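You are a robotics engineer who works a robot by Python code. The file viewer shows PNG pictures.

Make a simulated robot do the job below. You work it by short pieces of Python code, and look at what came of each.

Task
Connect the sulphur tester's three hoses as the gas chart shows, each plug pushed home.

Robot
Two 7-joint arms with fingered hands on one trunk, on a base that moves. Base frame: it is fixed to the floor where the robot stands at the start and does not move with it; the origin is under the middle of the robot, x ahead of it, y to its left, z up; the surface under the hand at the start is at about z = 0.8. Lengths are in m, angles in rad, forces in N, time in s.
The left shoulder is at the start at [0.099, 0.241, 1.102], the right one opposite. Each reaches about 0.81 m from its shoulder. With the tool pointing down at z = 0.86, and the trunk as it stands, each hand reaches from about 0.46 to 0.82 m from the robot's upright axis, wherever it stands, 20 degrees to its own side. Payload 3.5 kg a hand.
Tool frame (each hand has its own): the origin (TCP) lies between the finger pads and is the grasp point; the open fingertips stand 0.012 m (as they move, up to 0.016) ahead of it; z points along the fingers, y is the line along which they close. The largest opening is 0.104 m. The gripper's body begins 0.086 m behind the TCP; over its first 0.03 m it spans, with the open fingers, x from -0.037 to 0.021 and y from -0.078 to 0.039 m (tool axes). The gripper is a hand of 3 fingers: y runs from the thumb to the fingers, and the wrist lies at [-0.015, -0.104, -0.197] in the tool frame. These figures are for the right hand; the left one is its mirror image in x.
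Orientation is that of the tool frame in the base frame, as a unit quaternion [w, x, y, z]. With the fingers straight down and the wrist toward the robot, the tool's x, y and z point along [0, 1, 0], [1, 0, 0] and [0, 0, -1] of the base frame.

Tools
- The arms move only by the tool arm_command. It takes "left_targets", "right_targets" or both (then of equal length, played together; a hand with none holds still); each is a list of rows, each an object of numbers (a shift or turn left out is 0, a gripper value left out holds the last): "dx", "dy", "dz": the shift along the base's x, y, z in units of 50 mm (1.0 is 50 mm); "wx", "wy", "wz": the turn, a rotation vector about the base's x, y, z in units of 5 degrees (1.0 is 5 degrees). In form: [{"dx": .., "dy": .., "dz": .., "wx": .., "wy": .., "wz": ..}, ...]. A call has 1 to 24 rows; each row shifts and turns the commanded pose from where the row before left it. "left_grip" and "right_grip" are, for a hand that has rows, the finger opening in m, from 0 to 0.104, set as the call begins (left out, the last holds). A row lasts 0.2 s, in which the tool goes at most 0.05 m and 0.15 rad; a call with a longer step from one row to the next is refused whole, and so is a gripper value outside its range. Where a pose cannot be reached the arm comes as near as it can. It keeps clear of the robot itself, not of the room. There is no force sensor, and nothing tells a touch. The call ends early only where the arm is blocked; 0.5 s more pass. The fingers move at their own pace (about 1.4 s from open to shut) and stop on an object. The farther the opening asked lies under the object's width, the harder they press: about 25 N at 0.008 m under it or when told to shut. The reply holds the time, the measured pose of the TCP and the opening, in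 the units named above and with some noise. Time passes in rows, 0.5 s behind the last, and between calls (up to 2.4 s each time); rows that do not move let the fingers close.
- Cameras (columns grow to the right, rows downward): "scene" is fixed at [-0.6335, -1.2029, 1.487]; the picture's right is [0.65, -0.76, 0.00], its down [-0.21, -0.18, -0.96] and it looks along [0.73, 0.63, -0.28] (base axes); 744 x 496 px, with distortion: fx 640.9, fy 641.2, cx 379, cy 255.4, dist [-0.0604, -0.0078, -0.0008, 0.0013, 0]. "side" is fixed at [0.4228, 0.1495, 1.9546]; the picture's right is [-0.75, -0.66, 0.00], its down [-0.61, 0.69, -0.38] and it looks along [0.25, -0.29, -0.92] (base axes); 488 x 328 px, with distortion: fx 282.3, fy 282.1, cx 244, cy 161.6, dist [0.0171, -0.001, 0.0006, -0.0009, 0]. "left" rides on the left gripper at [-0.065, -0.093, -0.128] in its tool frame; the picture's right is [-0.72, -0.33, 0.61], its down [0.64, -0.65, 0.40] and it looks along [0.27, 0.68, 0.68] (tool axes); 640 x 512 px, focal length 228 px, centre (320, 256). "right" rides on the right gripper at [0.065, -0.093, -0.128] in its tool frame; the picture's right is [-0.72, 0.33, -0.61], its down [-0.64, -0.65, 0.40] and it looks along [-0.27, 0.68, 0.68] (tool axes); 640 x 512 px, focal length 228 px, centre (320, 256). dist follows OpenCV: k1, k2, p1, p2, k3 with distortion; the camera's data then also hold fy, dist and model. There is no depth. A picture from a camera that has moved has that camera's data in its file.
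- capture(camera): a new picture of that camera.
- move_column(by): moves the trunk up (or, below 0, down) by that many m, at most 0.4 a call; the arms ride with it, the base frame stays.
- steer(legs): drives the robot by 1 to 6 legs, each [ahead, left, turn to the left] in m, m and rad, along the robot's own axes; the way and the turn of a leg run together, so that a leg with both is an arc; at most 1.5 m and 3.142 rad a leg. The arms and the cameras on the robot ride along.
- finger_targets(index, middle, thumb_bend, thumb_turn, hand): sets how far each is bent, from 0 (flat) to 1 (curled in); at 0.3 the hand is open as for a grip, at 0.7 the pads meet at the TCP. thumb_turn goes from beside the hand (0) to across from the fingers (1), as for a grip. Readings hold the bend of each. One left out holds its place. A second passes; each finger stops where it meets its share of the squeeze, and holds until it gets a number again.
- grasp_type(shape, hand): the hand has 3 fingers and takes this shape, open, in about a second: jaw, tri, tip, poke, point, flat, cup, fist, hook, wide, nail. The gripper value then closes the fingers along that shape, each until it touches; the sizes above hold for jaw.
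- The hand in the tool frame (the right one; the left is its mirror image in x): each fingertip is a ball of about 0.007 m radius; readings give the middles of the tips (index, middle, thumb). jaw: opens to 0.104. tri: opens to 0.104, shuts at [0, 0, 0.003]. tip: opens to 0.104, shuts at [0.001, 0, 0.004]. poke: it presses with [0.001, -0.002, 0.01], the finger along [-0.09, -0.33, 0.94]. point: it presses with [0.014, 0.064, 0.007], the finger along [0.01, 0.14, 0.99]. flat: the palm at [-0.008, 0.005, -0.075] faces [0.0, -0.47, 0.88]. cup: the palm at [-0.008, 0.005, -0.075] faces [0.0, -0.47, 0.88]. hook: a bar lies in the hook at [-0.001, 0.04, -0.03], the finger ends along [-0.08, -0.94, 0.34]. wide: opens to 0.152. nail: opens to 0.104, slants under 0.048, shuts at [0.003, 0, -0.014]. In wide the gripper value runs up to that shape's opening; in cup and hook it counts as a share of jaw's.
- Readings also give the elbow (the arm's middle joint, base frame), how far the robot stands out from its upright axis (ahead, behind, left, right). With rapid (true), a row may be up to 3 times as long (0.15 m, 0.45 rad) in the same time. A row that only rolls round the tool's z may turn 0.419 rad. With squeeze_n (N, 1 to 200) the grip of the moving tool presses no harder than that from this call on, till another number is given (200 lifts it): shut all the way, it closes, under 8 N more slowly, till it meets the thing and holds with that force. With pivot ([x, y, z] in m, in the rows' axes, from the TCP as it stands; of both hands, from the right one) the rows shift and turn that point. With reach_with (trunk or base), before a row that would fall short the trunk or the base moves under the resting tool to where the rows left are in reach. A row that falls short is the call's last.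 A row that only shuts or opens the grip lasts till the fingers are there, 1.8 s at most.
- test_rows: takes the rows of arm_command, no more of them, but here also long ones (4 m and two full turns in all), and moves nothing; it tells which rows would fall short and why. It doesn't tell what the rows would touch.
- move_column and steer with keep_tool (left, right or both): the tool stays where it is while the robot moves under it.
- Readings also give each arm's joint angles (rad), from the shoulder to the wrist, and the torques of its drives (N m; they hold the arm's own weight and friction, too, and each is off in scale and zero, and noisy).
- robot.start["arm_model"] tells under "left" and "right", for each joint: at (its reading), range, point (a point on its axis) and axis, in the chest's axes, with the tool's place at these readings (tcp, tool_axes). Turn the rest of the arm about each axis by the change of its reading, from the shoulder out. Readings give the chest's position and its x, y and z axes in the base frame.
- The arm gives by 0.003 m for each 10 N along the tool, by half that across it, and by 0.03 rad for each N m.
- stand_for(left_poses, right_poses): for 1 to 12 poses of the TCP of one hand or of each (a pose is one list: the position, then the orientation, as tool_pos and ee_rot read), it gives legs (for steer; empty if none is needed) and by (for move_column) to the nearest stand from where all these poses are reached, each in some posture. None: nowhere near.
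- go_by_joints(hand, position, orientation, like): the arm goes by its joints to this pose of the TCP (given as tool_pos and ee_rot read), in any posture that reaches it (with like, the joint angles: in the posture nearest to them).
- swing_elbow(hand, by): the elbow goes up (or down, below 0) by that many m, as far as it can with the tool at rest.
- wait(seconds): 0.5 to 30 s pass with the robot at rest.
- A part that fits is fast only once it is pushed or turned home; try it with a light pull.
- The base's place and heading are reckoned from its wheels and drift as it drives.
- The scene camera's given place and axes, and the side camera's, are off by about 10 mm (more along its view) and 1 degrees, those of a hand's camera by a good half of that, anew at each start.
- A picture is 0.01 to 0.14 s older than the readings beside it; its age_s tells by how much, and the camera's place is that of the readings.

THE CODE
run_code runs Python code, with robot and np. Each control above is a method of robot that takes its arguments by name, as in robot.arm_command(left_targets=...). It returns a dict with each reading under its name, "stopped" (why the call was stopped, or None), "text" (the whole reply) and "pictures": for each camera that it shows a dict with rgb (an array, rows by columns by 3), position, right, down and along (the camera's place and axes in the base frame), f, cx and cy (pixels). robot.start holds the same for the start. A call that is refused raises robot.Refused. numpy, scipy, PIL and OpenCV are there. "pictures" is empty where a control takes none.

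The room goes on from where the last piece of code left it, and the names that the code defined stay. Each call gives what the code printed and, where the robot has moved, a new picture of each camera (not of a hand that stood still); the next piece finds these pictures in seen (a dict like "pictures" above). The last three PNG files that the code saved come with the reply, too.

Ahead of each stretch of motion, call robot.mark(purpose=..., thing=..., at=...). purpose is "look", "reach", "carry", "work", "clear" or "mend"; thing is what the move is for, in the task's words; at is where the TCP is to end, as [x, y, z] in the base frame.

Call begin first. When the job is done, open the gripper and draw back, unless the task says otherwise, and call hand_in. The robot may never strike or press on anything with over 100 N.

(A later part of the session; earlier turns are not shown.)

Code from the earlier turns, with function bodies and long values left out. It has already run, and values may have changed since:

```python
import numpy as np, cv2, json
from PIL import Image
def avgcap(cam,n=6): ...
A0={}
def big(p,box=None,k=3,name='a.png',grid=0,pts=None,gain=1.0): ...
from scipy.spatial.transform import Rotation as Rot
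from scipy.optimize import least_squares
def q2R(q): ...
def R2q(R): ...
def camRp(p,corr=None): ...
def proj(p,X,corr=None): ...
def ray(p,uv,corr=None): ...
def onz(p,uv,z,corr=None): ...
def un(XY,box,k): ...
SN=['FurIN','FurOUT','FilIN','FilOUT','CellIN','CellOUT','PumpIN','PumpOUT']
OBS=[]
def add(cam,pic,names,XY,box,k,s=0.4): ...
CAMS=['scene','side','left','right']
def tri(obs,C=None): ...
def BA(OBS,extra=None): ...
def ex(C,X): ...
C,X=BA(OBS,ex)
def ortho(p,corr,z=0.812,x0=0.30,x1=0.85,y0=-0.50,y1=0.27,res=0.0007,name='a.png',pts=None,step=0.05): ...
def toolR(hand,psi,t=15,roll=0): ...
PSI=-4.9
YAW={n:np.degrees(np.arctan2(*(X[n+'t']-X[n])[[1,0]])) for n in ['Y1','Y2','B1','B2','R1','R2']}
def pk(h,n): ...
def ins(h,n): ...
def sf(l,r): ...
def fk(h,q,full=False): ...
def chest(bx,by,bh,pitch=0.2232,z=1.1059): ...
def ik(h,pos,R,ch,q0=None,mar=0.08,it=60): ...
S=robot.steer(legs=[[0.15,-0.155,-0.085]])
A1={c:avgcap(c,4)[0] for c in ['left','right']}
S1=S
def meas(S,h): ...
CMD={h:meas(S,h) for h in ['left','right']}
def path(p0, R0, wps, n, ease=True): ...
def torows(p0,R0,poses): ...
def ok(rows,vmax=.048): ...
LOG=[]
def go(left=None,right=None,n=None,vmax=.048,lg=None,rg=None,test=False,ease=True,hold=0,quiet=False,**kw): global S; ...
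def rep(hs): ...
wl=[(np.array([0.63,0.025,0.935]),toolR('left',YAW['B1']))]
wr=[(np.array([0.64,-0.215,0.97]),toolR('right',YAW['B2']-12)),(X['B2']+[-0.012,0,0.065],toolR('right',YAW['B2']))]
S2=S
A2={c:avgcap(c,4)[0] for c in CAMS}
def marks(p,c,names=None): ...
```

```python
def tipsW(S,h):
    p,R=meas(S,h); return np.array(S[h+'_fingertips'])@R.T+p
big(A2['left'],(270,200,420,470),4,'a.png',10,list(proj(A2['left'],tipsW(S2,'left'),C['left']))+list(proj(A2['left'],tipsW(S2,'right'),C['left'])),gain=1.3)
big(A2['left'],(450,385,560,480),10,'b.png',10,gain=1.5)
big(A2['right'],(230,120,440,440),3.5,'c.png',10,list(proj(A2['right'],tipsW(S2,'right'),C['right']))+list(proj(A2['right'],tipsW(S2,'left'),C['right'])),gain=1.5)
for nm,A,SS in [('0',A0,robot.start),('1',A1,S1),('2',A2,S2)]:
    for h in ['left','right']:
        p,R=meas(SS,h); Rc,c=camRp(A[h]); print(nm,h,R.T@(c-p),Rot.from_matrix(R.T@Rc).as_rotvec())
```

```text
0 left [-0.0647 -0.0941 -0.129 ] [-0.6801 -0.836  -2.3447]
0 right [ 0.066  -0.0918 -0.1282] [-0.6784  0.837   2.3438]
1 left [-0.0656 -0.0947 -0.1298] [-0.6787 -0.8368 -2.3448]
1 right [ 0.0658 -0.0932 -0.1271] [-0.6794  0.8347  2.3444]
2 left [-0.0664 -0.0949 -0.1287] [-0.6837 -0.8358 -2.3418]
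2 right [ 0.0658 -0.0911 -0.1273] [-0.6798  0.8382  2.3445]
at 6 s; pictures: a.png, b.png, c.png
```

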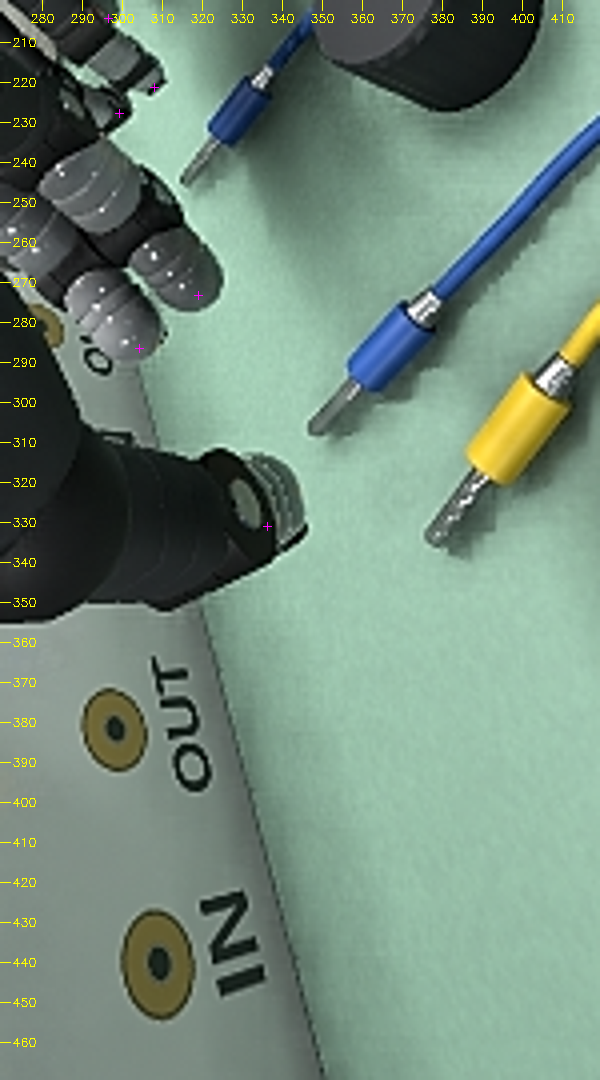

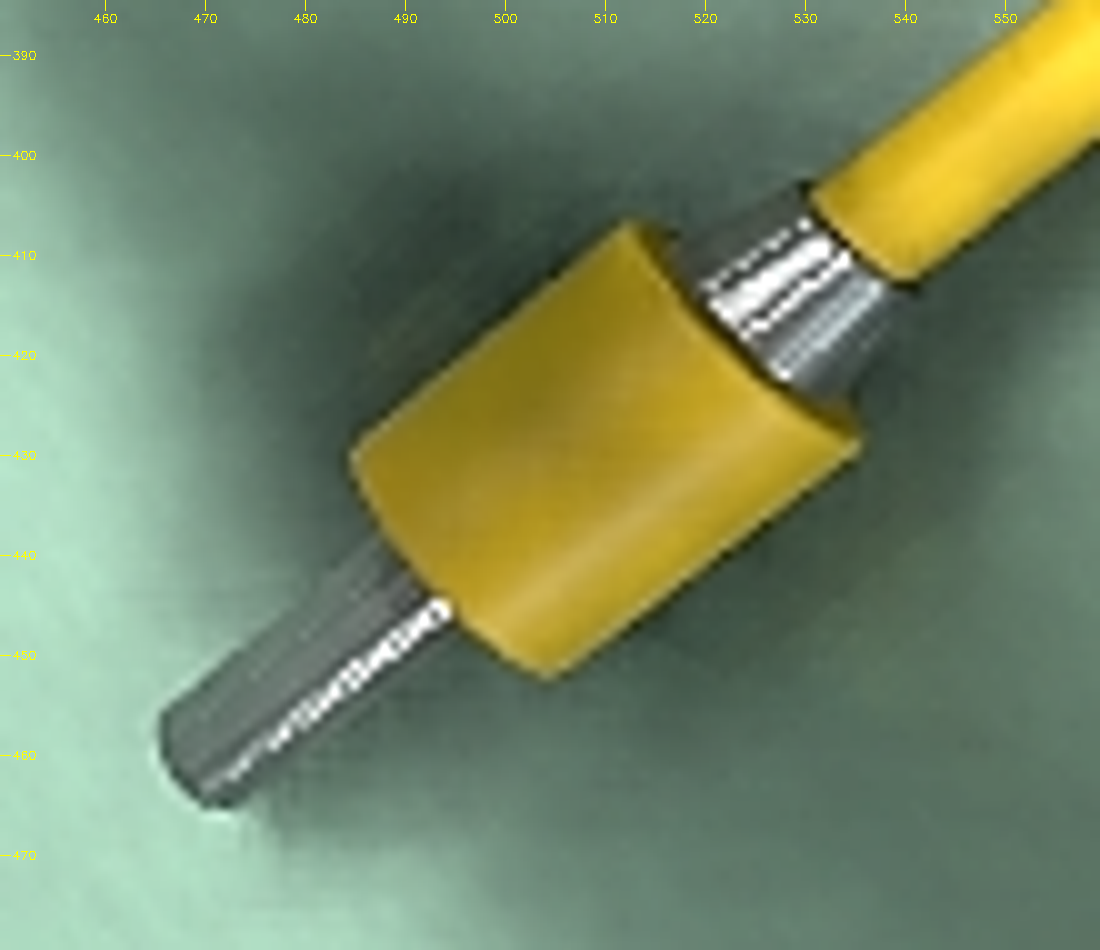

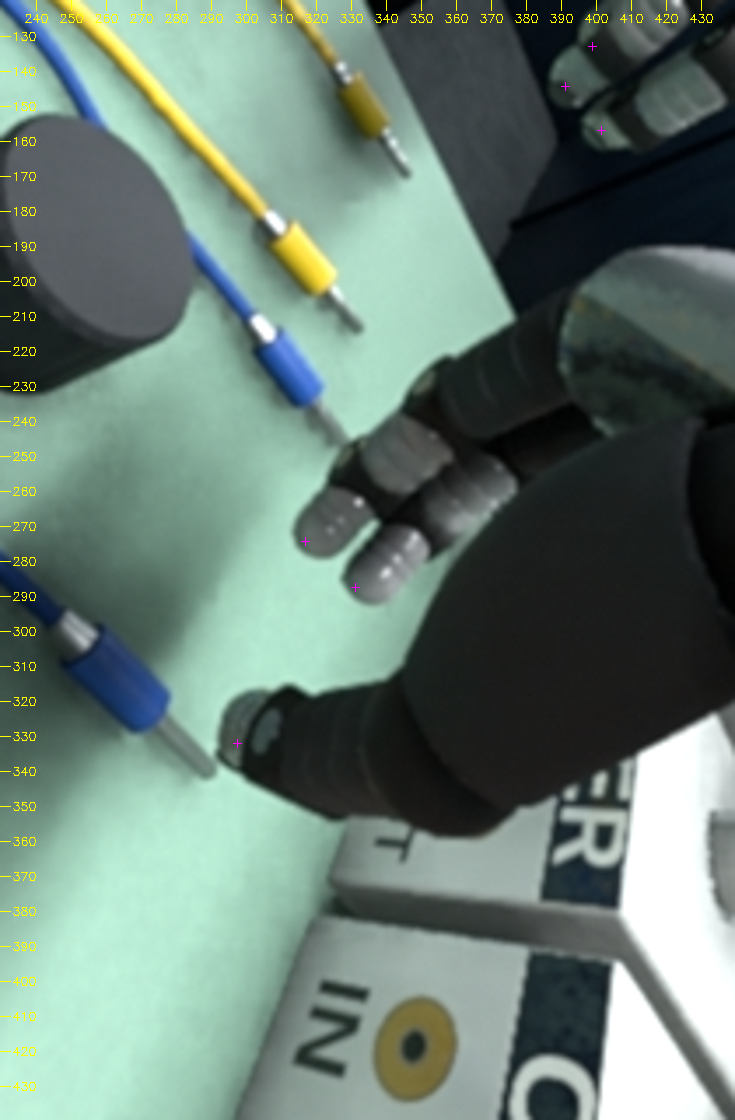

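```python
from scipy.ndimage import map_coordinates, gaussian_filter
COLF={'Y':lambda a:(a[...,0]+a[...,1])/2-a[...,2]+0.8*(a[...,0]-a[...,1]),'B':lambda a:a[...,2]-(a[...,0]+a[...,1])/2,'R':lambda a:a[...,0]-(a[...,1]+a[...,2])/2,'G':lambda a:(a[...,0]+a[...,1])/2-a[...,2]+0.5*(a[...,0]-a[...,1])}
def chan(p,k):
    key='ch'+k
    if key not in p:
        a=p['rgb'].astype(float); p[key]=gaussian_filter(COLF[k](a),0.4)
    return p[key]
def search(img,uv,nrm,rng,minc):
    # outward normals; value falls going outward
    t=np.arange(-rng-1.5,rng+1.51,.25)
    P=uv[:,None,:]+nrm[:,None,:]*t[None,:,None]
    v=map_coordinates(img,[P[...,1],P[...,0]],order=1,mode='nearest')
    g=v[:,:-8]-v[:,8:]; tt=t[4:-4]
    g=np.maximum(g,0); i=np.argmax(g*np.exp(-.5*(tt/(rng*1.2))**2),1); gm=g[np.arange(len(g)),i]
    w=np.maximum(g-.5*gm[:,None],0)*(np.abs(tt[None]-tt[i][:,None])<2.1)
    off=(w*tt).sum(1)/np.maximum(w.sum(1),1e-9)
    ins=(uv[:,0]>3)&(uv[:,1]>3)&(uv[:,0]<img.shape[1]-4)&(uv[:,1]<img.shape[0]-4)
    return off,(gm>minc)&ins&(np.abs(off)<rng)
def axes_of(yaw,pitch=0):
    a=np.array([np.cos(yaw)*np.cos(pitch),np.sin(yaw)*np.cos(pitch),np.sin(pitch)]); l=np.array([-np.sin(yaw),np.cos(yaw),0]); return np.stack([a,l,np.cross(a,l)],1)
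def ringpts(c,yaw,r,n=36):
    ph=np.arange(n)*2*np.pi/n; return c+np.c_[0*ph,r*np.cos(ph),r*np.sin(ph)]@axes_of(yaw).T
def fitring(p,corr,c,yaw,r=.0108,rng=5,shift=(0,0)):
    uv0=proj(p,ringpts(c,yaw,r),corr); tg=np.roll(uv0,-1,0)-np.roll(uv0,1,0); n=np.c_[tg[:,1],-tg[:,0]]; n/=np.linalg.norm(n,axis=1)[:,None]
    c0=proj(p,c,corr)
    if ((uv0-c0)*n).sum()<0: n=-n
    d=np.array(shift,float); sc=0; minr=np.abs(((uv0-c0)*n).sum(1)).min(); rad=((uv0-c0)*n).sum(1)
    for rg in [rng,3,2,1.5,1.5]:
        off,g=search(chan(p,'G'),uv0+d+n*(sc*rad)[:,None],n,rg,6)
        if g.sum()<10: return None
        A=np.c_[n,rad][g]; s=least_squares(lambda x:np.r_[A@x-off[g],(x[2]+sc)*5],np.zeros(3),loss='soft_l1',f_scale=.3); d+=s.x[:2]; sc+=s.x[2]
    return c0+d,g.mean(),np.std(A@s.x-off[g]),r*(1+sc),d
for nm,A,sel in [('0',A0,{'left':SN,'right':SN,'scene':SN}),('1',A1,{'left':SN,'right':SN}),('2',A2,{'left':SN[:2],'right':SN[4:6]})]:
    for c,ns in sel.items():
        for n in ns:
            r=fitring(A[c],C[c],X[n],np.radians(PSI),shift=(0,-4) if (nm=='2' and c=='left') else (0,0))
            if r: print(nm,c,n,r[0].round(2),'%.2f %.2f %.4f'%r[1:4],r[4].round(1))
big(A1['left'],(290,130,560,380),4.5,'a.png',10,marks(A1['left'],'left'))
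big(A1['right'],(0,80,260,300),4.5,'b.png',10,marks(A1['right'],'right'))
```

```text
0 left FurIN [355.91 211.93] 1.00 0.10 0.0117 [0.3 0. ]
0 left FurOUT [373.74 197.35] 1.00 0.11 0.0117 [0.  0.1]
0 left FilIN [406.16 170.78] 1.00 0.16 0.0118 [0.2 0.1]
0 left FilOUT [427.48 153.34] 1.00 0.15 0.0117 [-0.   0.1]
0 left CellIN [454.25 131.43] 1.00 0.18 0.0116 [-0.   0.2]
0 left CellOUT [479.13 111.02] 1.00 0.20 0.0115 [0.1 0.1]
0 left PumpIN [515.37  81.44] 1.00 0.19 0.0115 [-0.1  0.4]
0 left PumpOUT [545.2  57. ] 1.00 0.22 0.0114 [-0.   0.4]
0 right FurIN [170.27 148.05] 1.00 0.08 0.0109 [0.4 0.1]
0 right FurOUT [189.78 167.4 ] 1.00 0.08 0.0110 [ 0.3 -0.1]
0 right FilIN [220.57 197.73] 1.00 0.06 0.0107 [0.3 0. ]
0 right FilOUT [238.03 215.  ] 1.00 0.05 0.0108 [ 0.4 -0. ]
0 right CellIN [257.54 234.16] 1.00 0.05 0.0107 [ 0.3 -0.1]
0 right CellOUT [273.53 249.97] 1.00 0.07 0.0108 [0.3 0.1]
0 right PumpIN [293.9  270.07] 1.00 0.07 0.0108 [0.2 0. ]
0 right PumpOUT [308.51 284.47] 1.00 0.06 0.0107 [0.1 0.1]
0 scene FurIN [361.63 283.62] 1.00 0.16 0.0120 [-0.1  0.3]
0 scene FurOUT [374.98 288.02] 1.00 0.12 0.0118 [0.  0.2]
0 scene FilIN [398.41 295.82] 1.00 0.12 0.0120 [0.1 0.2]
0 scene FilOUT [413.29 300.75] 1.00 0.15 0.0123 [0.2 0.2]
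0 scene CellIN [431.47 306.7 ] 1.00 0.12 0.0122 [0.1 0.1]
0 scene CellOUT [447.87 312.14] 1.00 0.15 0.0122 [0.2 0.2]
0 scene PumpIN [470.84 319.72] 1.00 0.14 0.0122 [0.2 0.2]
0 scene PumpOUT [489.   325.62] 1.00 0.12 0.0118 [0.1 0. ]
1 left FurIN [319.74 306.65] 1.00 0.18 0.0116 [ 1.1 -1.7]
1 left FurOUT [337.43 292.18] 1.00 0.17 0.0115 [ 0.9 -1.7]
1 left FilIN [369.27 266.08] 1.00 0.19 0.0117 [ 1.2 -1.8]
1 left FilOUT [390.   249.15] 1.00 0.18 0.0117 [ 1.2 -1.9]
1 left CellIN [415.85 227.93] 1.00 0.20 0.0117 [ 1.4 -1.8]
1 left CellOUT [439.67 208.47] 1.00 0.20 0.0117 [ 1.8 -1.9]
1 left PumpIN [473.98 180.37] 1.00 0.23 0.0115 [ 1.9 -2. ]
1 left PumpOUT [501.92 157.45] 1.00 0.25 0.0114 [ 2.3 -2.1]
1 right FurOUT [ 16.89 110.46] 1.00 0.17 0.0113 [3.8 2.2]
1 right FilIN [ 73.69 154.29] 1.00 0.16 0.0111 [3.  2.2]
1 right FilOUT [104.55 178.13] 1.00 0.13 0.0112 [2.9 2. ]
1 right CellIN [137.73 203.63] 1.00 0.12 0.0110 [2.3 1.9]
1 right CellOUT [164.18 224.04] 1.00 0.13 0.0109 [2.1 2.1]
1 right PumpIN [196.75 249.19] 1.00 0.12 0.0110 [1.8 2. ]
1 right PumpOUT [219.41 266.67] 1.00 0.12 0.0110 [1.5 2.1]
2 left FurIN [309.16 440.37] 1.00 0.08 0.0111 [ 0.3 -6.4]
2 left FurOUT [298.24 381.84] 1.00 0.06 0.0111 [ 0.3 -4.7]
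2 right CellIN [347.91 418.71] 1.00 0.11 0.0113 [-2.8  0.7]
2 right CellOUT [323.93 510.55] 0.47 0.07 0.0113 [-4.1  1. ]
at 6 s; pictures: a.png, b.png
```

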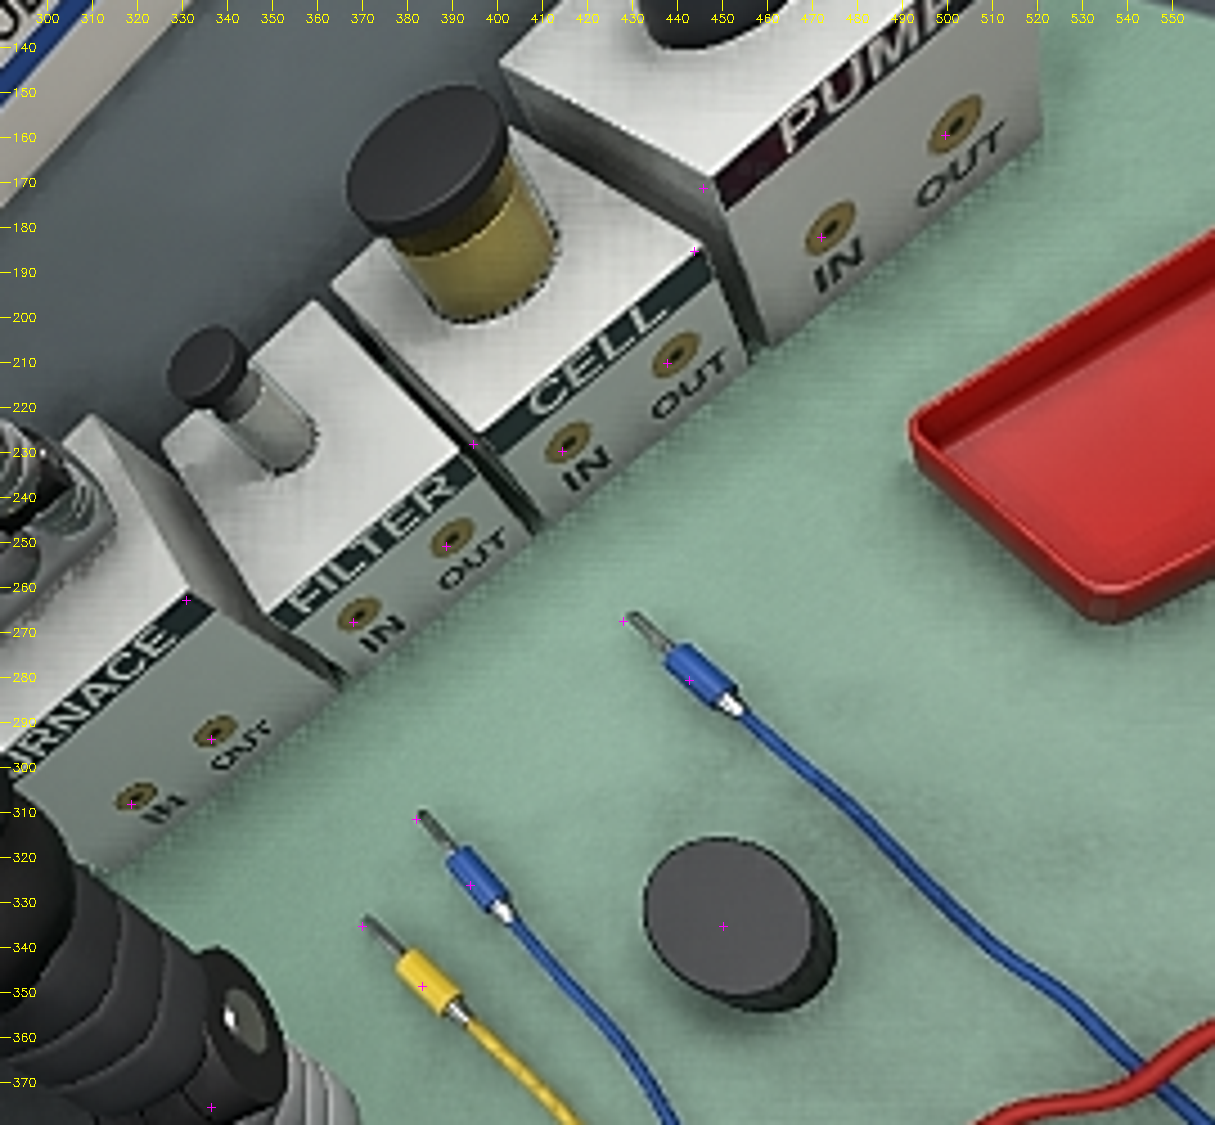

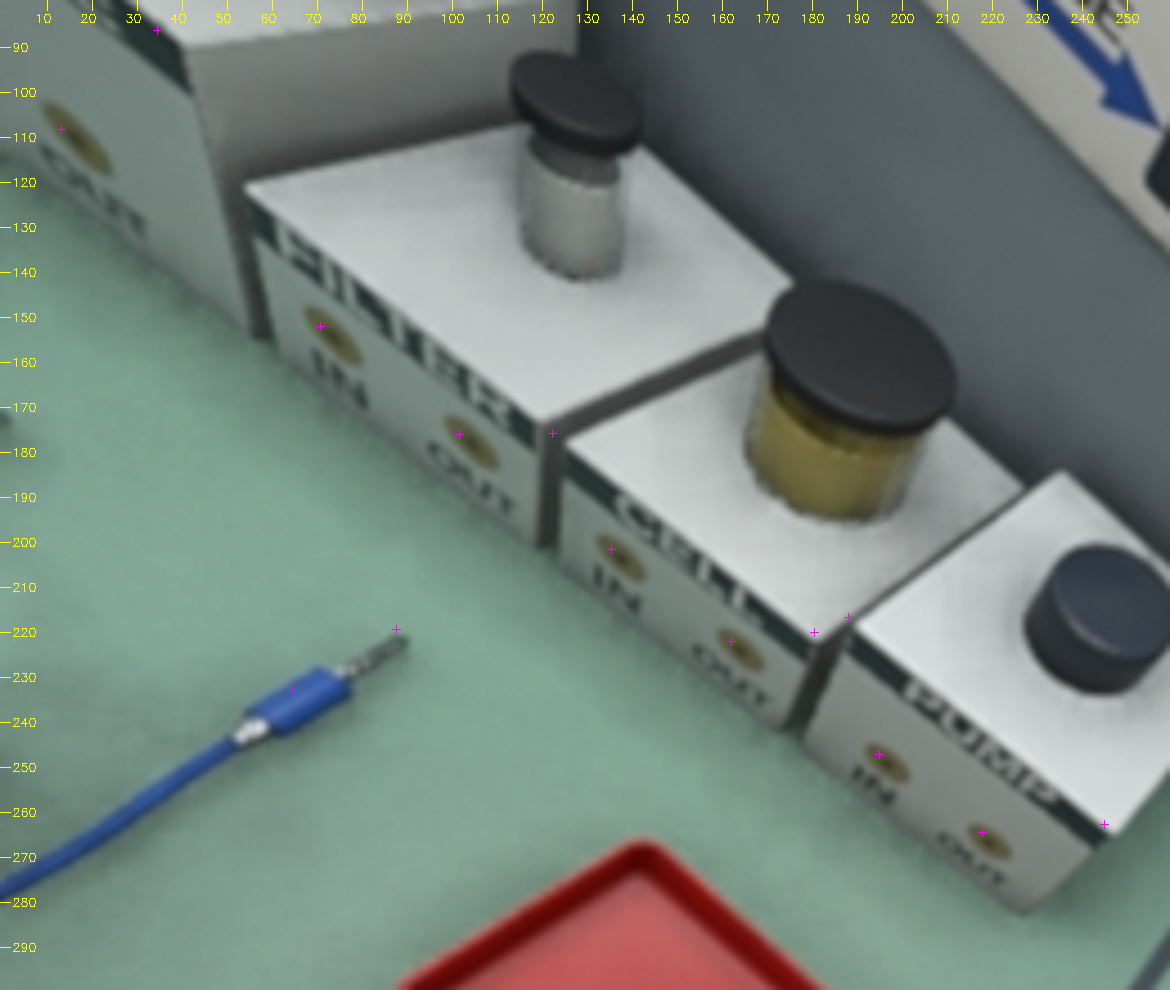

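```python
LB,RB,LP,RP=0.028,0.0075,0.028,0.003
def cylsil(p,corr,c,a,L,r,n=60):
    l=np.cross([0,0,1],a); l/=np.linalg.norm(l); u=np.cross(a,l); ph=np.arange(48)*2*np.pi/48
    rim=r*(np.outer(np.cos(ph),l)+np.outer(np.sin(ph),u)); W=np.r_[c+rim+a*L/2,c+rim-a*L/2]
    uv=proj(p,W,corr); h=cv2.convexHull(uv.astype(np.float32),returnPoints=False).ravel()
    H=uv[h]; H=np.r_[H,H[:1]]; W=np.r_[W[h],W[h][:1]]; s=np.r_[0,np.cumsum(np.linalg.norm(np.diff(H,axis=0),axis=1))]
    t=(np.arange(n)+.5)/n*s[-1]; i=np.searchsorted(s,t)-1; f=((t-s[i])/(s[i+1]-s[i]))[:,None]
    P=H[i]*(1-f)+H[i+1]*f; tg=H[i+1]-H[i]; N=np.c_[tg[:,1],-tg[:,0]]; N/=np.linalg.norm(N,axis=1)[:,None]
    if ((P-P.mean(0))*N).sum()<0: N=-N
    return P,N
def fitbody(p,corr,c,a,col,rng=5,shift=(0,0)):
    # 2D shift, turn, and size of the coloured body
    x=np.array([shift[0],shift[1],0,LB,RB],float); c0=proj(p,c,corr)
    def model(x):
        P,N=cylsil(p,corr,c,a,x[3],x[4]); R=np.array([[np.cos(x[2]),-np.sin(x[2])],[np.sin(x[2]),np.cos(x[2])]])
        return (P-c0)@R.T+c0+x[:2],N@R.T
    for rg in [rng,3,2,1.5,1.5]:
        P,N=model(x); off,g=search(chan(p,col),P,N,rg,10)
        if g.sum()<20: return None
        E=(P+N*off[:,None])[g]
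        def f(x):
            P,N=model(x); d=E[:,None]-P[None]; j=np.argmin((d**2).sum(2),1)
            return np.r_[((E-P[j])*N[j]).sum(1),x[2]*3,(x[3]-LB)*200,(x[4]-RB)*400]
        s=least_squares(f,x,x_scale=[1,1,.05,.001,.001],diff_step=None,loss='soft_l1',f_scale=.3); x=s.x
    return c0+x[:2],g.mean(),np.std(s.fun[:-3]),x
PICS={}; PO=[]
def reg(id,cam,p,ep): PICS[id]=(cam,p,ep)
for nm,A,ep in [('0',A0,0),('1',A1,1),('2',A2,1)]:
    for c in A:
        if nm=='0' or c in('left','right'): reg(c+nm,c,A[c],ep)
for nm,A,sel in [('0',A0,{'left':SN,'right':SN,'scene':SN}),('1',A1,{'left':SN,'right':SN[1:]}),('2',A2,{'left':SN[:2],'right':SN[4:6]})]:
    for c,ns in sel.items():
        for n in ns:
            r=fitring(A[c],C[c],X[n],np.radians(PSI),r=.011,shift=(0,-4) if (nm=='2' and c=='left') else (0,0))
            PO.append((c+nm,n,r[0],.12 if r[1]>.9 else .4))
for o in OBS:
    if o[2].endswith('t') or o[2] in YAW or (o[2] in SN and o[0]!='side') or o[2]=='tabFL': continue
    PO.append((o[0]+'0',o[2],o[3],o[4]))
PL=list(YAW)
for nm,A,sel in [('0',A0,{'left':PL[:4],'right':PL,'scene':['Y1','Y2','B2','R1','R2'],'side':PL}),('1',A1,{'left':['Y2','B1','B2','R1'],'right':['B2']}),('2',A2,{'left':PL,'right':PL[:4]})]:
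    for c,ns in sel.items():
        for n in ns:
            r=fitbody(A[c],C[c],X[n],axes_of(np.radians(YAW[n]))[:,0],n[0],shift={('2','left'):(1,-4),('2','right'):(-2,-1),('1','left'):(2,-2),('1','right'):(2,2)}.get((nm,c),(0,0)))
            if r: print(nm,c,n,r[0].round(2),'%.2f %.2f'%r[1:3],r[3]); PO.append((c+nm,n,r[0],.25))
```

```text
0 left Y1 [380.58 273.74] 1.00 0.11 [-0.2333 -0.2401 -0.0143  0.0205  0.0069]
0 left Y2 [416.67 235.83] 1.00 0.12 [-0.4058 -0.032   0.0022  0.0204  0.0068]
0 left B1 [427.85 216.73] 1.00 0.15 [-0.3215 -0.4985 -0.0322  0.0202  0.0066]
0 left B2 [478.06 173.06] 1.00 0.17 [-0.2534 -0.1943 -0.0175  0.0205  0.0067]
0 right Y1 [ 73.6  172.48] 1.00 0.22 [ 0.3625 -0.101  -0.0056  0.0229  0.0071]
0 right Y2 [137.99 209.82] 1.00 0.18 [ 0.2349 -0.2587  0.0116  0.0219  0.0069]
0 right B1 [165.2  219.59] 1.00 0.14 [ 0.7095 -0.1848 -0.0162  0.0213  0.0065]
0 right B2 [215.56 256.17] 1.00 0.13 [ 0.4145 -0.178   0.0011  0.021   0.0065]
0 right R1 [191.59 355.35] 1.00 0.09 [0.6653 0.3856 0.0156 0.0264 0.0066]
0 right R2 [149.93 401.83] 1.00 0.15 [ 0.5683  0.3329 -0.0009  0.0266  0.0067]
0 scene Y1 [310.87 306.08] 1.00 0.09 [ 0.5952 -0.3534  0.0081  0.0131  0.0065]
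0 scene Y2 [344.02 313.68] 1.00 0.12 [ 0.5624 -0.4459  0.0668  0.012   0.0064]
0 scene B2 [398.06 326.61] 1.00 0.11 [ 0.6748 -0.5368  0.0378  0.016   0.006 ]
0 scene R1 [377.64 359.15] 1.00 0.14 [-0.3362 -0.9977 -0.0335  0.0186  0.0059]
0 scene R2 [350.73 370.16] 1.00 0.15 [-0.5471 -0.9268 -0.0302  0.0198  0.0055]
0 side Y1 [209.25 236.04] 1.00 0.10 [0.0875 0.0027 0.0069 0.0248 0.0076]
0 side Y2 [226.03 210.36] 1.00 0.12 [ 0.0329  0.036  -0.0005  0.0246  0.0078]
0 side B1 [229.97 198.56] 1.00 0.10 [ 0.0481 -0.212  -0.0192  0.0243  0.0076]
0 side B2 [250.12 175.04] 1.00 0.11 [0.2213 0.0124 0.0221 0.0236 0.0078]
0 side R1 [301.63 187.6 ] 1.00 0.12 [ 0.5743 -0.2565  0.0226  0.0208  0.0076]
0 side R2 [317.37 202.63] 1.00 0.12 [ 0.3301 -0.1429  0.0086  0.021   0.0076]
1 left Y2 [384.33 347.26] 1.00 0.11 [ 0.9229 -1.3989 -0.0007  0.0237  0.007 ]
1 left B1 [395.14 324.42] 1.00 0.11 [ 1.1022 -1.8521 -0.0162  0.0235  0.0069]
1 left B2 [444.41 279.06] 1.00 0.11 [ 1.5898 -1.7219 -0.0109  0.0233  0.0069]
1 left R1 [631.77 329.25] 0.60 0.26 [ 6.3823 -3.2301  0.0285  0.028   0.0069]
1 right B2 [ 66.76 235.01] 1.00 0.16 [1.9272 2.2764 0.0063 0.0249 0.0067]
2 left Y1 [507.4  430.34] 0.97 0.38 [ 0.1433 -7.5591 -0.0198  0.0239  0.0072]
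2 left Y2 [398.07 307.44] 1.00 0.28 [ 1.418  -4.4997  0.0101  0.0248  0.0072]
2 left B1 [366.02 287.22] 1.00 0.24 [ 0.3553 -3.6326 -0.0096  0.0231  0.007 ]
2 left B2 [328.74 227.85] 1.00 0.19 [ 1.134  -2.961   0.0237  0.0234  0.0072]
2 left R1 [379.27  93.82] 0.93 0.41 [ 1.6706 -2.2909 -0.0182  0.0287  0.0071]
2 left R2 [426.01  28.33] 0.83 0.45 [ 3.0574 -2.7375  0.0466  0.0329  0.0071]
2 right Y1 [333.78 150.31] 1.00 0.23 [-0.6129 -0.7677  0.0003  0.0239  0.0065]
2 right Y2 [316.72 194.06] 1.00 0.18 [-0.6883 -0.5233  0.0056  0.0237  0.0063]
2 right B1 [313.14 225.31] 1.00 0.17 [-0.9286  0.0355 -0.0038  0.0238  0.0063]
2 right B2 [264.9  315.05] 0.93 0.27 [-2.5563  0.1292 -0.0158  0.0221  0.0069]
at 6 s; pictures: none, as the robot has not moved
```

```python
LB,RB=0.026,0.007
def cylsil(p,corr,c,a,L,r,n=60,smin=0.15,smax=1.01):
    # c = centre of the front face
    l=np.cross([0,0,1],a); l/=np.linalg.norm(l); u=np.cross(a,l); ph=np.arange(48)*2*np.pi/48
    rim=r*(np.outer(np.cos(ph),l)+np.outer(np.sin(ph),u)); W=np.r_[c+rim,c+rim-a*L]
    uv=proj(p,W,corr); h=cv2.convexHull(uv.astype(np.float32),returnPoints=False).ravel()
    H=uv[h]; H=np.r_[H,H[:1]]; W=np.r_[W[h],W[h][:1]]; s=np.r_[0,np.cumsum(np.linalg.norm(np.diff(H,axis=0),axis=1))]
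    t=(np.arange(n)+.5)/n*s[-1]; i=np.searchsorted(s,t)-1; f=((t-s[i])/(s[i+1]-s[i]))[:,None]
    P=H[i]*(1-f)+H[i+1]*f; Q=W[i]*(1-f)+W[i+1]*f; tg=H[i+1]-H[i]; N=np.c_[tg[:,1],-tg[:,0]]; N/=np.linalg.norm(N,axis=1)[:,None]
    if ((P-P.mean(0))*N).sum()<0: N=-N
    ss=1+(Q-c)@a/L; k=(ss>smin)&(ss<smax)
    return P[k],N[k],Q[k]
def fitbody(p,corr,c,a,col,rng=5,shift=(0,0)):
    x=np.array([shift[0],shift[1],0,0],float); c0=proj(p,c,corr); P0_,N0,Q=cylsil(p,corr,c,a,LB,RB)
    def model(x):
        R=np.array([[np.cos(x[2]),-np.sin(x[2])],[np.sin(x[2]),np.cos(x[2])]])
        return (P0_+N0*x[3]-c0)@R.T+c0+x[:2],N0@R.T
    for rg in [rng,3,2,1.5,1.5]:
        P,N=model(x); off,g=search(chan(p,col),P,N,rg,10)
        if g.sum()<15: return None
        E=P+N*off[:,None]
        def f(x):
            P,N=model(x); return np.r_[((E-P)*N).sum(1)[g],x[2]*3,x[3]]
        s=least_squares(f,x,x_scale=[1,1,.05,1],loss='soft_l1',f_scale=.3); x=s.x
    return c0+x[:2],g.mean(),np.std(s.fun[:-2]),x
PO=[o for o in PO if o[1] not in PL]
DIR={n:axes_of(np.radians(YAW[n]))[:,0] for n in PL}
for n in PL: X[n+'f']=X[n]+DIR[n]*.014
for nm,A,sel in [('0',A0,{'left':PL[:4],'right':PL,'scene':['Y1','Y2','B2','R1','R2'],'side':PL}),('1',A1,{'left':['Y2','B1','B2'],'right':['B2']}),('2',A2,{'left':PL,'right':PL[:4]})]:
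    for c,ns in sel.items():
        for n in ns:
            r=fitbody(A[c],C[c],X[n+'f'],DIR[n],n[0],shift={('2','left'):(1,-4),('2','right'):(-2,-1),('1','left'):(2,-2),('1','right'):(2,2)}.get((nm,c),(0,0)))
            if r: print(nm,c,n,r[0].round(2),'%.2f %.2f'%r[1:3],r[3]); PO.append((c+nm,n+'f',r[0],.25 if nm=='2' else .35))
def pic_eff(id,C,E0,D):
    cam,p,ep=PICS[id]; R,c=camRp(p,C[cam])
    if cam in('left','right'):
        if ep==0:
            Rz=Rot.from_euler('z',E0[2]).as_matrix(); R=Rz@R; c=Rz@c+[E0[0],E0[1],0]
        if id in D: c=c+D[id][:3]; R=Rot.from_rotvec(D[id][3:]).as_matrix()@R
    q={k:v for k,v in p.items()}; q['position']=c; q['right'],q['down'],q['along']=R.T
    return q
def BA2(PO,C,X,extra=None,verbose=True,sp=.0005,sr=.001):
    names=sorted({o[1] for o in PO}); ids=sorted({o[0] for o in PO}); hid=[i for i in ids if PICS[i][0] in('left','right')]
    G={i:([names.index(o[1]) for o in PO if o[0]==i],np.array([o[2] for o in PO if o[0]==i]),np.array([o[3] for o in PO if o[0]==i])) for i in ids}
    def unp(v):
        return {c:v[6*i:6*i+6] for i,c in enumerate(CAMS)},v[24:27],dict(zip(hid,v[27:27+6*len(hid)].reshape(-1,6))),v[27+6*len(hid):].reshape(-1,3)
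    def f(v):
        C_,E0,D,XX=unp(v)
        r=[((proj(pic_eff(i,C_,E0,D),XX[G[i][0]])-G[i][1])/G[i][2][:,None]).ravel() for i in ids]
        for c in CAMS: r.append(C_[c]/np.array([.006,.006,.01,.01,.01,.01])/(1.5 if c in('scene','side') else .55))
        r.append(E0/[.005,.005,.01])
        for i in hid: r.append(D[i]/np.array([sp]*3+[sr]*3))
        if extra: r.append(extra(C_,dict(zip(names,XX))))
        return np.concatenate(r)
    v0=np.r_[np.concatenate([C[c] for c in CAMS]),np.zeros(3+6*len(hid)),np.array([X[n] for n in names]).ravel()]
    s=least_squares(f,v0,x_scale=.001,loss='soft_l1',f_scale=2.5,max_nfev=30)
    C_,E0,D,XX=unp(s.x); sd=unp(np.sqrt(np.diag(np.linalg.inv(s.jac.T@s.jac))))
    if verbose:
        for o in PO:
            e=proj(pic_eff(o[0],C_,E0,D),XX[names.index(o[1])])-o[2]
            if np.linalg.norm(e)>3*o[3]: print('res',o[0],o[1],e.round(2))
        print('cost',s.cost,len(s.fun)-len(v0),'E0',E0)
        for c in CAMS: print(c,C_[c],sd[0][c])
        for i in hid: print(i,(D[i]*1000).round(1))
        for n,x,e in zip(names,XX,sd[3]): print(n,x,(e*1000).round(1))
    X=dict(X); X.update(dict(zip(names,XX)))
    return C_,X,E0,D
def ex(C,X):
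    P=np.array([X[n] for n in SN]); z2=np.array([X[n+'f'][2] for n in PL])
    d=P[0,:2]-P[-1,:2]; d/=np.linalg.norm(d); e=P[:,:2]@[d[1],-d[0]]
    return np.r_[(P[:,2]-P[:,2].mean())/.0001,(z2-z2.mean())/.0004,(e-e.mean())/.0002]
C2,X2,E0,D=BA2(PO,C,X,ex)
print(np.linalg.norm(np.diff([X2[n] for n in SN],axis=0),axis=1))
```

```text
0 left Y1 [377.83 271.38] 1.00 0.11 [ 0.7557  0.6974 -0.0106 -0.0153]
0 left Y2 [413.27 233.93] 1.00 0.09 [ 0.8583  0.6436  0.0076 -0.0716]
0 left B1 [424.82 214.6 ] 1.00 0.13 [ 0.6913  0.4101 -0.0292 -0.1742]
0 left B2 [474.38 171.15] 1.00 0.13 [ 0.9997  0.5522 -0.0137 -0.1442]
0 right Y1 [ 78.49 169.41] 1.00 0.14 [-0.8021  0.5545 -0.009   0.055 ]
0 right Y2 [141.31 206.61] 1.00 0.17 [-0.6577  0.6773  0.0107 -0.0304]
0 right B1 [168.76 216.9 ] 1.00 0.16 [-0.3937  0.5128 -0.0166 -0.1998]
0 right B2 [218.43 253.47] 1.00 0.15 [-0.4848  0.6777  0.0022 -0.197 ]
0 right R1 [196.63 359.98] 1.00 0.12 [ 0.3854  0.3403  0.0231 -0.2316]
0 right R2 [157.28 405.56] 1.00 0.13 [ 0.4369  0.2272 -0.0012 -0.2955]
0 scene Y1 [312.05 305.48] 1.00 0.10 [-0.8991  0.4055 -0.0193 -0.1084]
0 scene Y2 [345.02 313.17] 1.00 0.11 [-0.8726  0.5231  0.0505 -0.1043]
0 scene B2 [399.92 325.88] 1.00 0.12 [-0.6842  0.1214  0.0217 -0.3004]
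0 scene R1 [380.3  360.31] 1.00 0.15 [-1.4977 -1.6944 -0.0381 -0.4631]
0 scene R2 [354.06 371.34] 1.00 0.16 [-1.6493 -1.4799 -0.0323 -0.6438]
0 side Y1 [206.84 234.52] 1.00 0.09 [0.6373 0.3206 0.0065 0.1897]
0 side Y2 [223.66 209.05] 1.00 0.11 [0.6097 0.348  0.005  0.2176]
0 side B1 [227.88 196.94] 1.00 0.09 [ 0.5072  0.2392 -0.0222  0.1619]
0 side B2 [248.32 173.42] 1.00 0.11 [0.8192 0.462  0.0243 0.2067]
0 side R1 [303.26 186.21] 1.00 0.10 [-0.1389  0.4226  0.0178  0.1869]
0 side R2 [318.77 200.92] 1.00 0.09 [-0.2254  0.6512  0.0214  0.1692]
1 left Y2 [380.22 343.22] 1.00 0.08 [ 1.6822 -0.6463 -0.0006  0.0296]
1 left B1 [391.49 320.13] 1.00 0.11 [ 1.6929 -0.9829 -0.0177 -0.0557]
1 left B2 [440.02 275.18] 1.00 0.10 [ 2.3991 -0.8976 -0.0124 -0.0597]
1 right B2 [ 73.89 230.68] 1.00 0.11 [ 1.1608  2.7517 -0.0018 -0.1844]
2 left Y1 [495.62 439.7 ] 1.00 0.09 [ 2.6722 -9.0697 -0.0201  0.4755]
2 left Y2 [391.76 315.78] 1.00 0.10 [ 2.2213 -5.7311  0.0086  0.1635]
2 left B1 [360.56 293.15] 1.00 0.11 [ 1.5885 -4.8355 -0.0102 -0.0342]
2 left B2 [324.78 232.78] 1.00 0.09 [ 1.8242 -4.1127  0.0253  0.1221]
2 left R1 [375.72  90.61] 1.00 0.24 [ 1.5071 -2.4721  0.0204 -0.0395]
2 left R2 [418.37  28.09] 1.00 0.15 [ 1.628  -2.9408  0.0053 -0.2088]
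2 right Y1 [337.66 156.17] 1.00 0.14 [-1.1435 -1.6369 -0.0101 -0.2884]
2 right Y2 [321.79 200.17] 1.00 0.14 [-1.4585 -1.3795  0.0034 -0.4782]
2 right B1 [318.34 232.3 ] 1.00 0.15 [-1.5902 -0.9526 -0.0078 -0.5517]
2 right B2 [272.33 322.18] 1.00 0.18 [-4.3964 -1.9313 -0.0146 -0.0652]
cost 35.02099658113947 181 E0 [-0.0003  0.0009 -0.0051]
scene [-0.0038  0.021   0.0033  0.0176  0.0087 -0.0128] [0.0048 0.0043 0.0037 0.0019 0.0028 0.002 ]
side [-0.0025  0.0015 -0.0139 -0.0042  0.001   0.0018] [0.0073 0.0069 0.0041 0.0057 0.006  0.0034]
left [-0.0001  0.0044  0.0031  0.005  -0.0025  0.0027] [0.0016 0.0013 0.002  0.0024 0.0021 0.0018]
right [ 0.0027 -0.     -0.0022 -0.0021 -0.0052 -0.0169] [0.0018 0.0012 0.0017 0.0026 0.0016 0.0019]
left0 [ 0.   0.1  0.2 -0.2 -0.4  0.2]
left1 [-0.4  0.2 -0.1  1.   0.9 -0.5]
left2 [-0.1 -0.4 -0.1 -0.7  0.5  0. ]
right0 [-0.  -0.1  0.2 -0.1 -0.2 -0.2]
right1 [ 0.2  0.3  0.   0.3 -0.4  0.3]
right2 [ 0.3 -0.2 -0.1 -0.9 -0.4 -0.1]
B1f [ 0.675  -0.0341  0.8141] [0.8 0.7 2.4]
B2f [ 0.6795 -0.1697  0.814 ] [0.7 0.6 2.4]
CellIN [ 0.7742 -0.2086  0.8555] [0.8 0.7 2.3]
CellOUT [ 0.7688 -0.2684  0.8555] [0.8 0.7 2.3]
FilIN [ 0.7858 -0.079   0.8555] [0.8 0.8 2.3]
FilOUT [ 0.7804 -0.1389  0.8555] [0.8 0.7 2.3]
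FurIN [0.8001 0.0804 0.8555] [1.1 1.  2.3]
FurOUT [0.7947 0.0206 0.8555] [1.  0.9 2.3]
PumpIN [ 0.7616 -0.3481  0.8555] [0.9 0.7 2.3]
PumpOUT [ 0.7562 -0.4079  0.8555] [0.9 0.8 2.3]
R1f [ 0.465  -0.2816  0.8143] [0.8 0.9 2.4]
R2f [ 0.3783 -0.2739  0.8143] [0.8 0.9 2.4]
Y1f [0.634  0.1343 0.814 ] [1.1 0.8 2.4]
Y2f [0.6535 0.0152 0.814 ] [0.9 0.7 2.4]
cellTFL [ 0.7767 -0.1789  0.904 ] [2.  1.2 2.9]
cellTFR [ 0.7685 -0.2984  0.9035] [3.  2.3 3.9]
chartBL [0.9628 0.0293 1.0683] [3.6 1.8 3.1]
furTFR [ 0.7867 -0.0392  0.9559] [2.2 1.2 2.9]
puck [ 0.578  -0.1075  0.8488] [1.3 1.  2.9]
pumpTFL [ 0.7659 -0.3099  0.9327] [1.7 1.3 2.7]
pumpTFR [ 0.7535 -0.4458  0.9322] [2.3 1.6 3. ]
[0.06   0.1    0.0601 0.07   0.0601 0.08   0.0601]
at 6 s; pictures: none, as the robot has not moved
```

```python
C,X=C2,X2
def eff(id): return pic_eff(id,C,E0,D)
pl=eff('left2'); pr=eff('right2')
def mid(p,a,b,z): return (onz(p,a,z)+onz(p,b,z))/2
z=X['Y1f'][2]
fr=mid(pl,un((348,462),(450,385),10),un((548,682),(450,385),10),z); re=mid(pl,un((630,218),(450,385),10),un((863,443),(450,385),10),z)
co=mid(pl,un((805,182),(450,385),10),un((918,290),(450,385),10),z); tp=mid(pl,un((165,715),(450,385),10),un((238,800),(450,385),10),z)
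print(fr,re,co,tp,np.linalg.norm(fr-re),np.linalg.norm(re-co),np.linalg.norm(tp-fr))
def plugpts(f,a,L=0.024,Lp=0.029,rb=.0072):
    l=np.cross([0,0,1],a); l/=np.linalg.norm(l); u=np.cross(a,l); ph=np.arange(25)*2*np.pi/24
    cir=np.outer(np.cos(ph),l)+np.outer(np.sin(ph),u)
    return [f+cir*rb,f-a*L+cir*rb,f+a*Lp+cir*.0028,np.array([f-a*(L+.01),f+a*Lp])]
def draw(p,box,k,name,polys=(),pts=None,gain=1.0,corr=None,grid=10,col=(255,0,255)):
    big(p,box,k,name,grid,None if pts is None else list(proj(p,np.array(pts),corr)),gain)
    a=np.array(Image.open(name))
    for P in polys:
        uv=(proj(p,P,corr)-np.array(box[:2])+.5)*k
        cv2.polylines(a,[(uv*16).astype(np.int32)],False,col,1,cv2.LINE_AA,4)
    Image.fromarray(a).save(name)
def ball(p,c,r=.007,corr=None):
    R,o=camRp(p,corr); d=c-o; d/=np.linalg.norm(d); l=np.cross(d,[0,0,1.]); l/=np.linalg.norm(l); u=np.cross(d,l); ph=np.arange(25)*2*np.pi/24
    return c+r*(np.outer(np.cos(ph),l)+np.outer(np.sin(ph),u))
def tipsC(S,h):
    p,R=CMD[h]; return np.array(S[h+'_fingertips'])@R.T+p
pp=sum([plugpts(X[n+'f'],DIR[n]) for n in PL],[])
draw(pl,(280,205,420,345),8,'a.png',pp+[ball(pl,c) for h in ['left','right'] for c in tipsC(S2,h)],gain=1.3)
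draw(pr,(235,120,420,350),5.5,'b.png',pp+[ball(pr,c) for h in ['left','right'] for c in tipsC(S2,h)],gain=1.5)
draw(pl,(450,385,560,480),9,'c.png',pp,gain=1.5)
```

```text
[0.6358 0.1348 0.814 ] [0.6074 0.1289 0.814 ] [0.5972 0.127  0.814 ] [0.6612 0.1397 0.814 ] 0.028992637684658984 0.01042084404517272 0.025833926535011154
at 6 s; pictures: a.png, b.png, c.png
```

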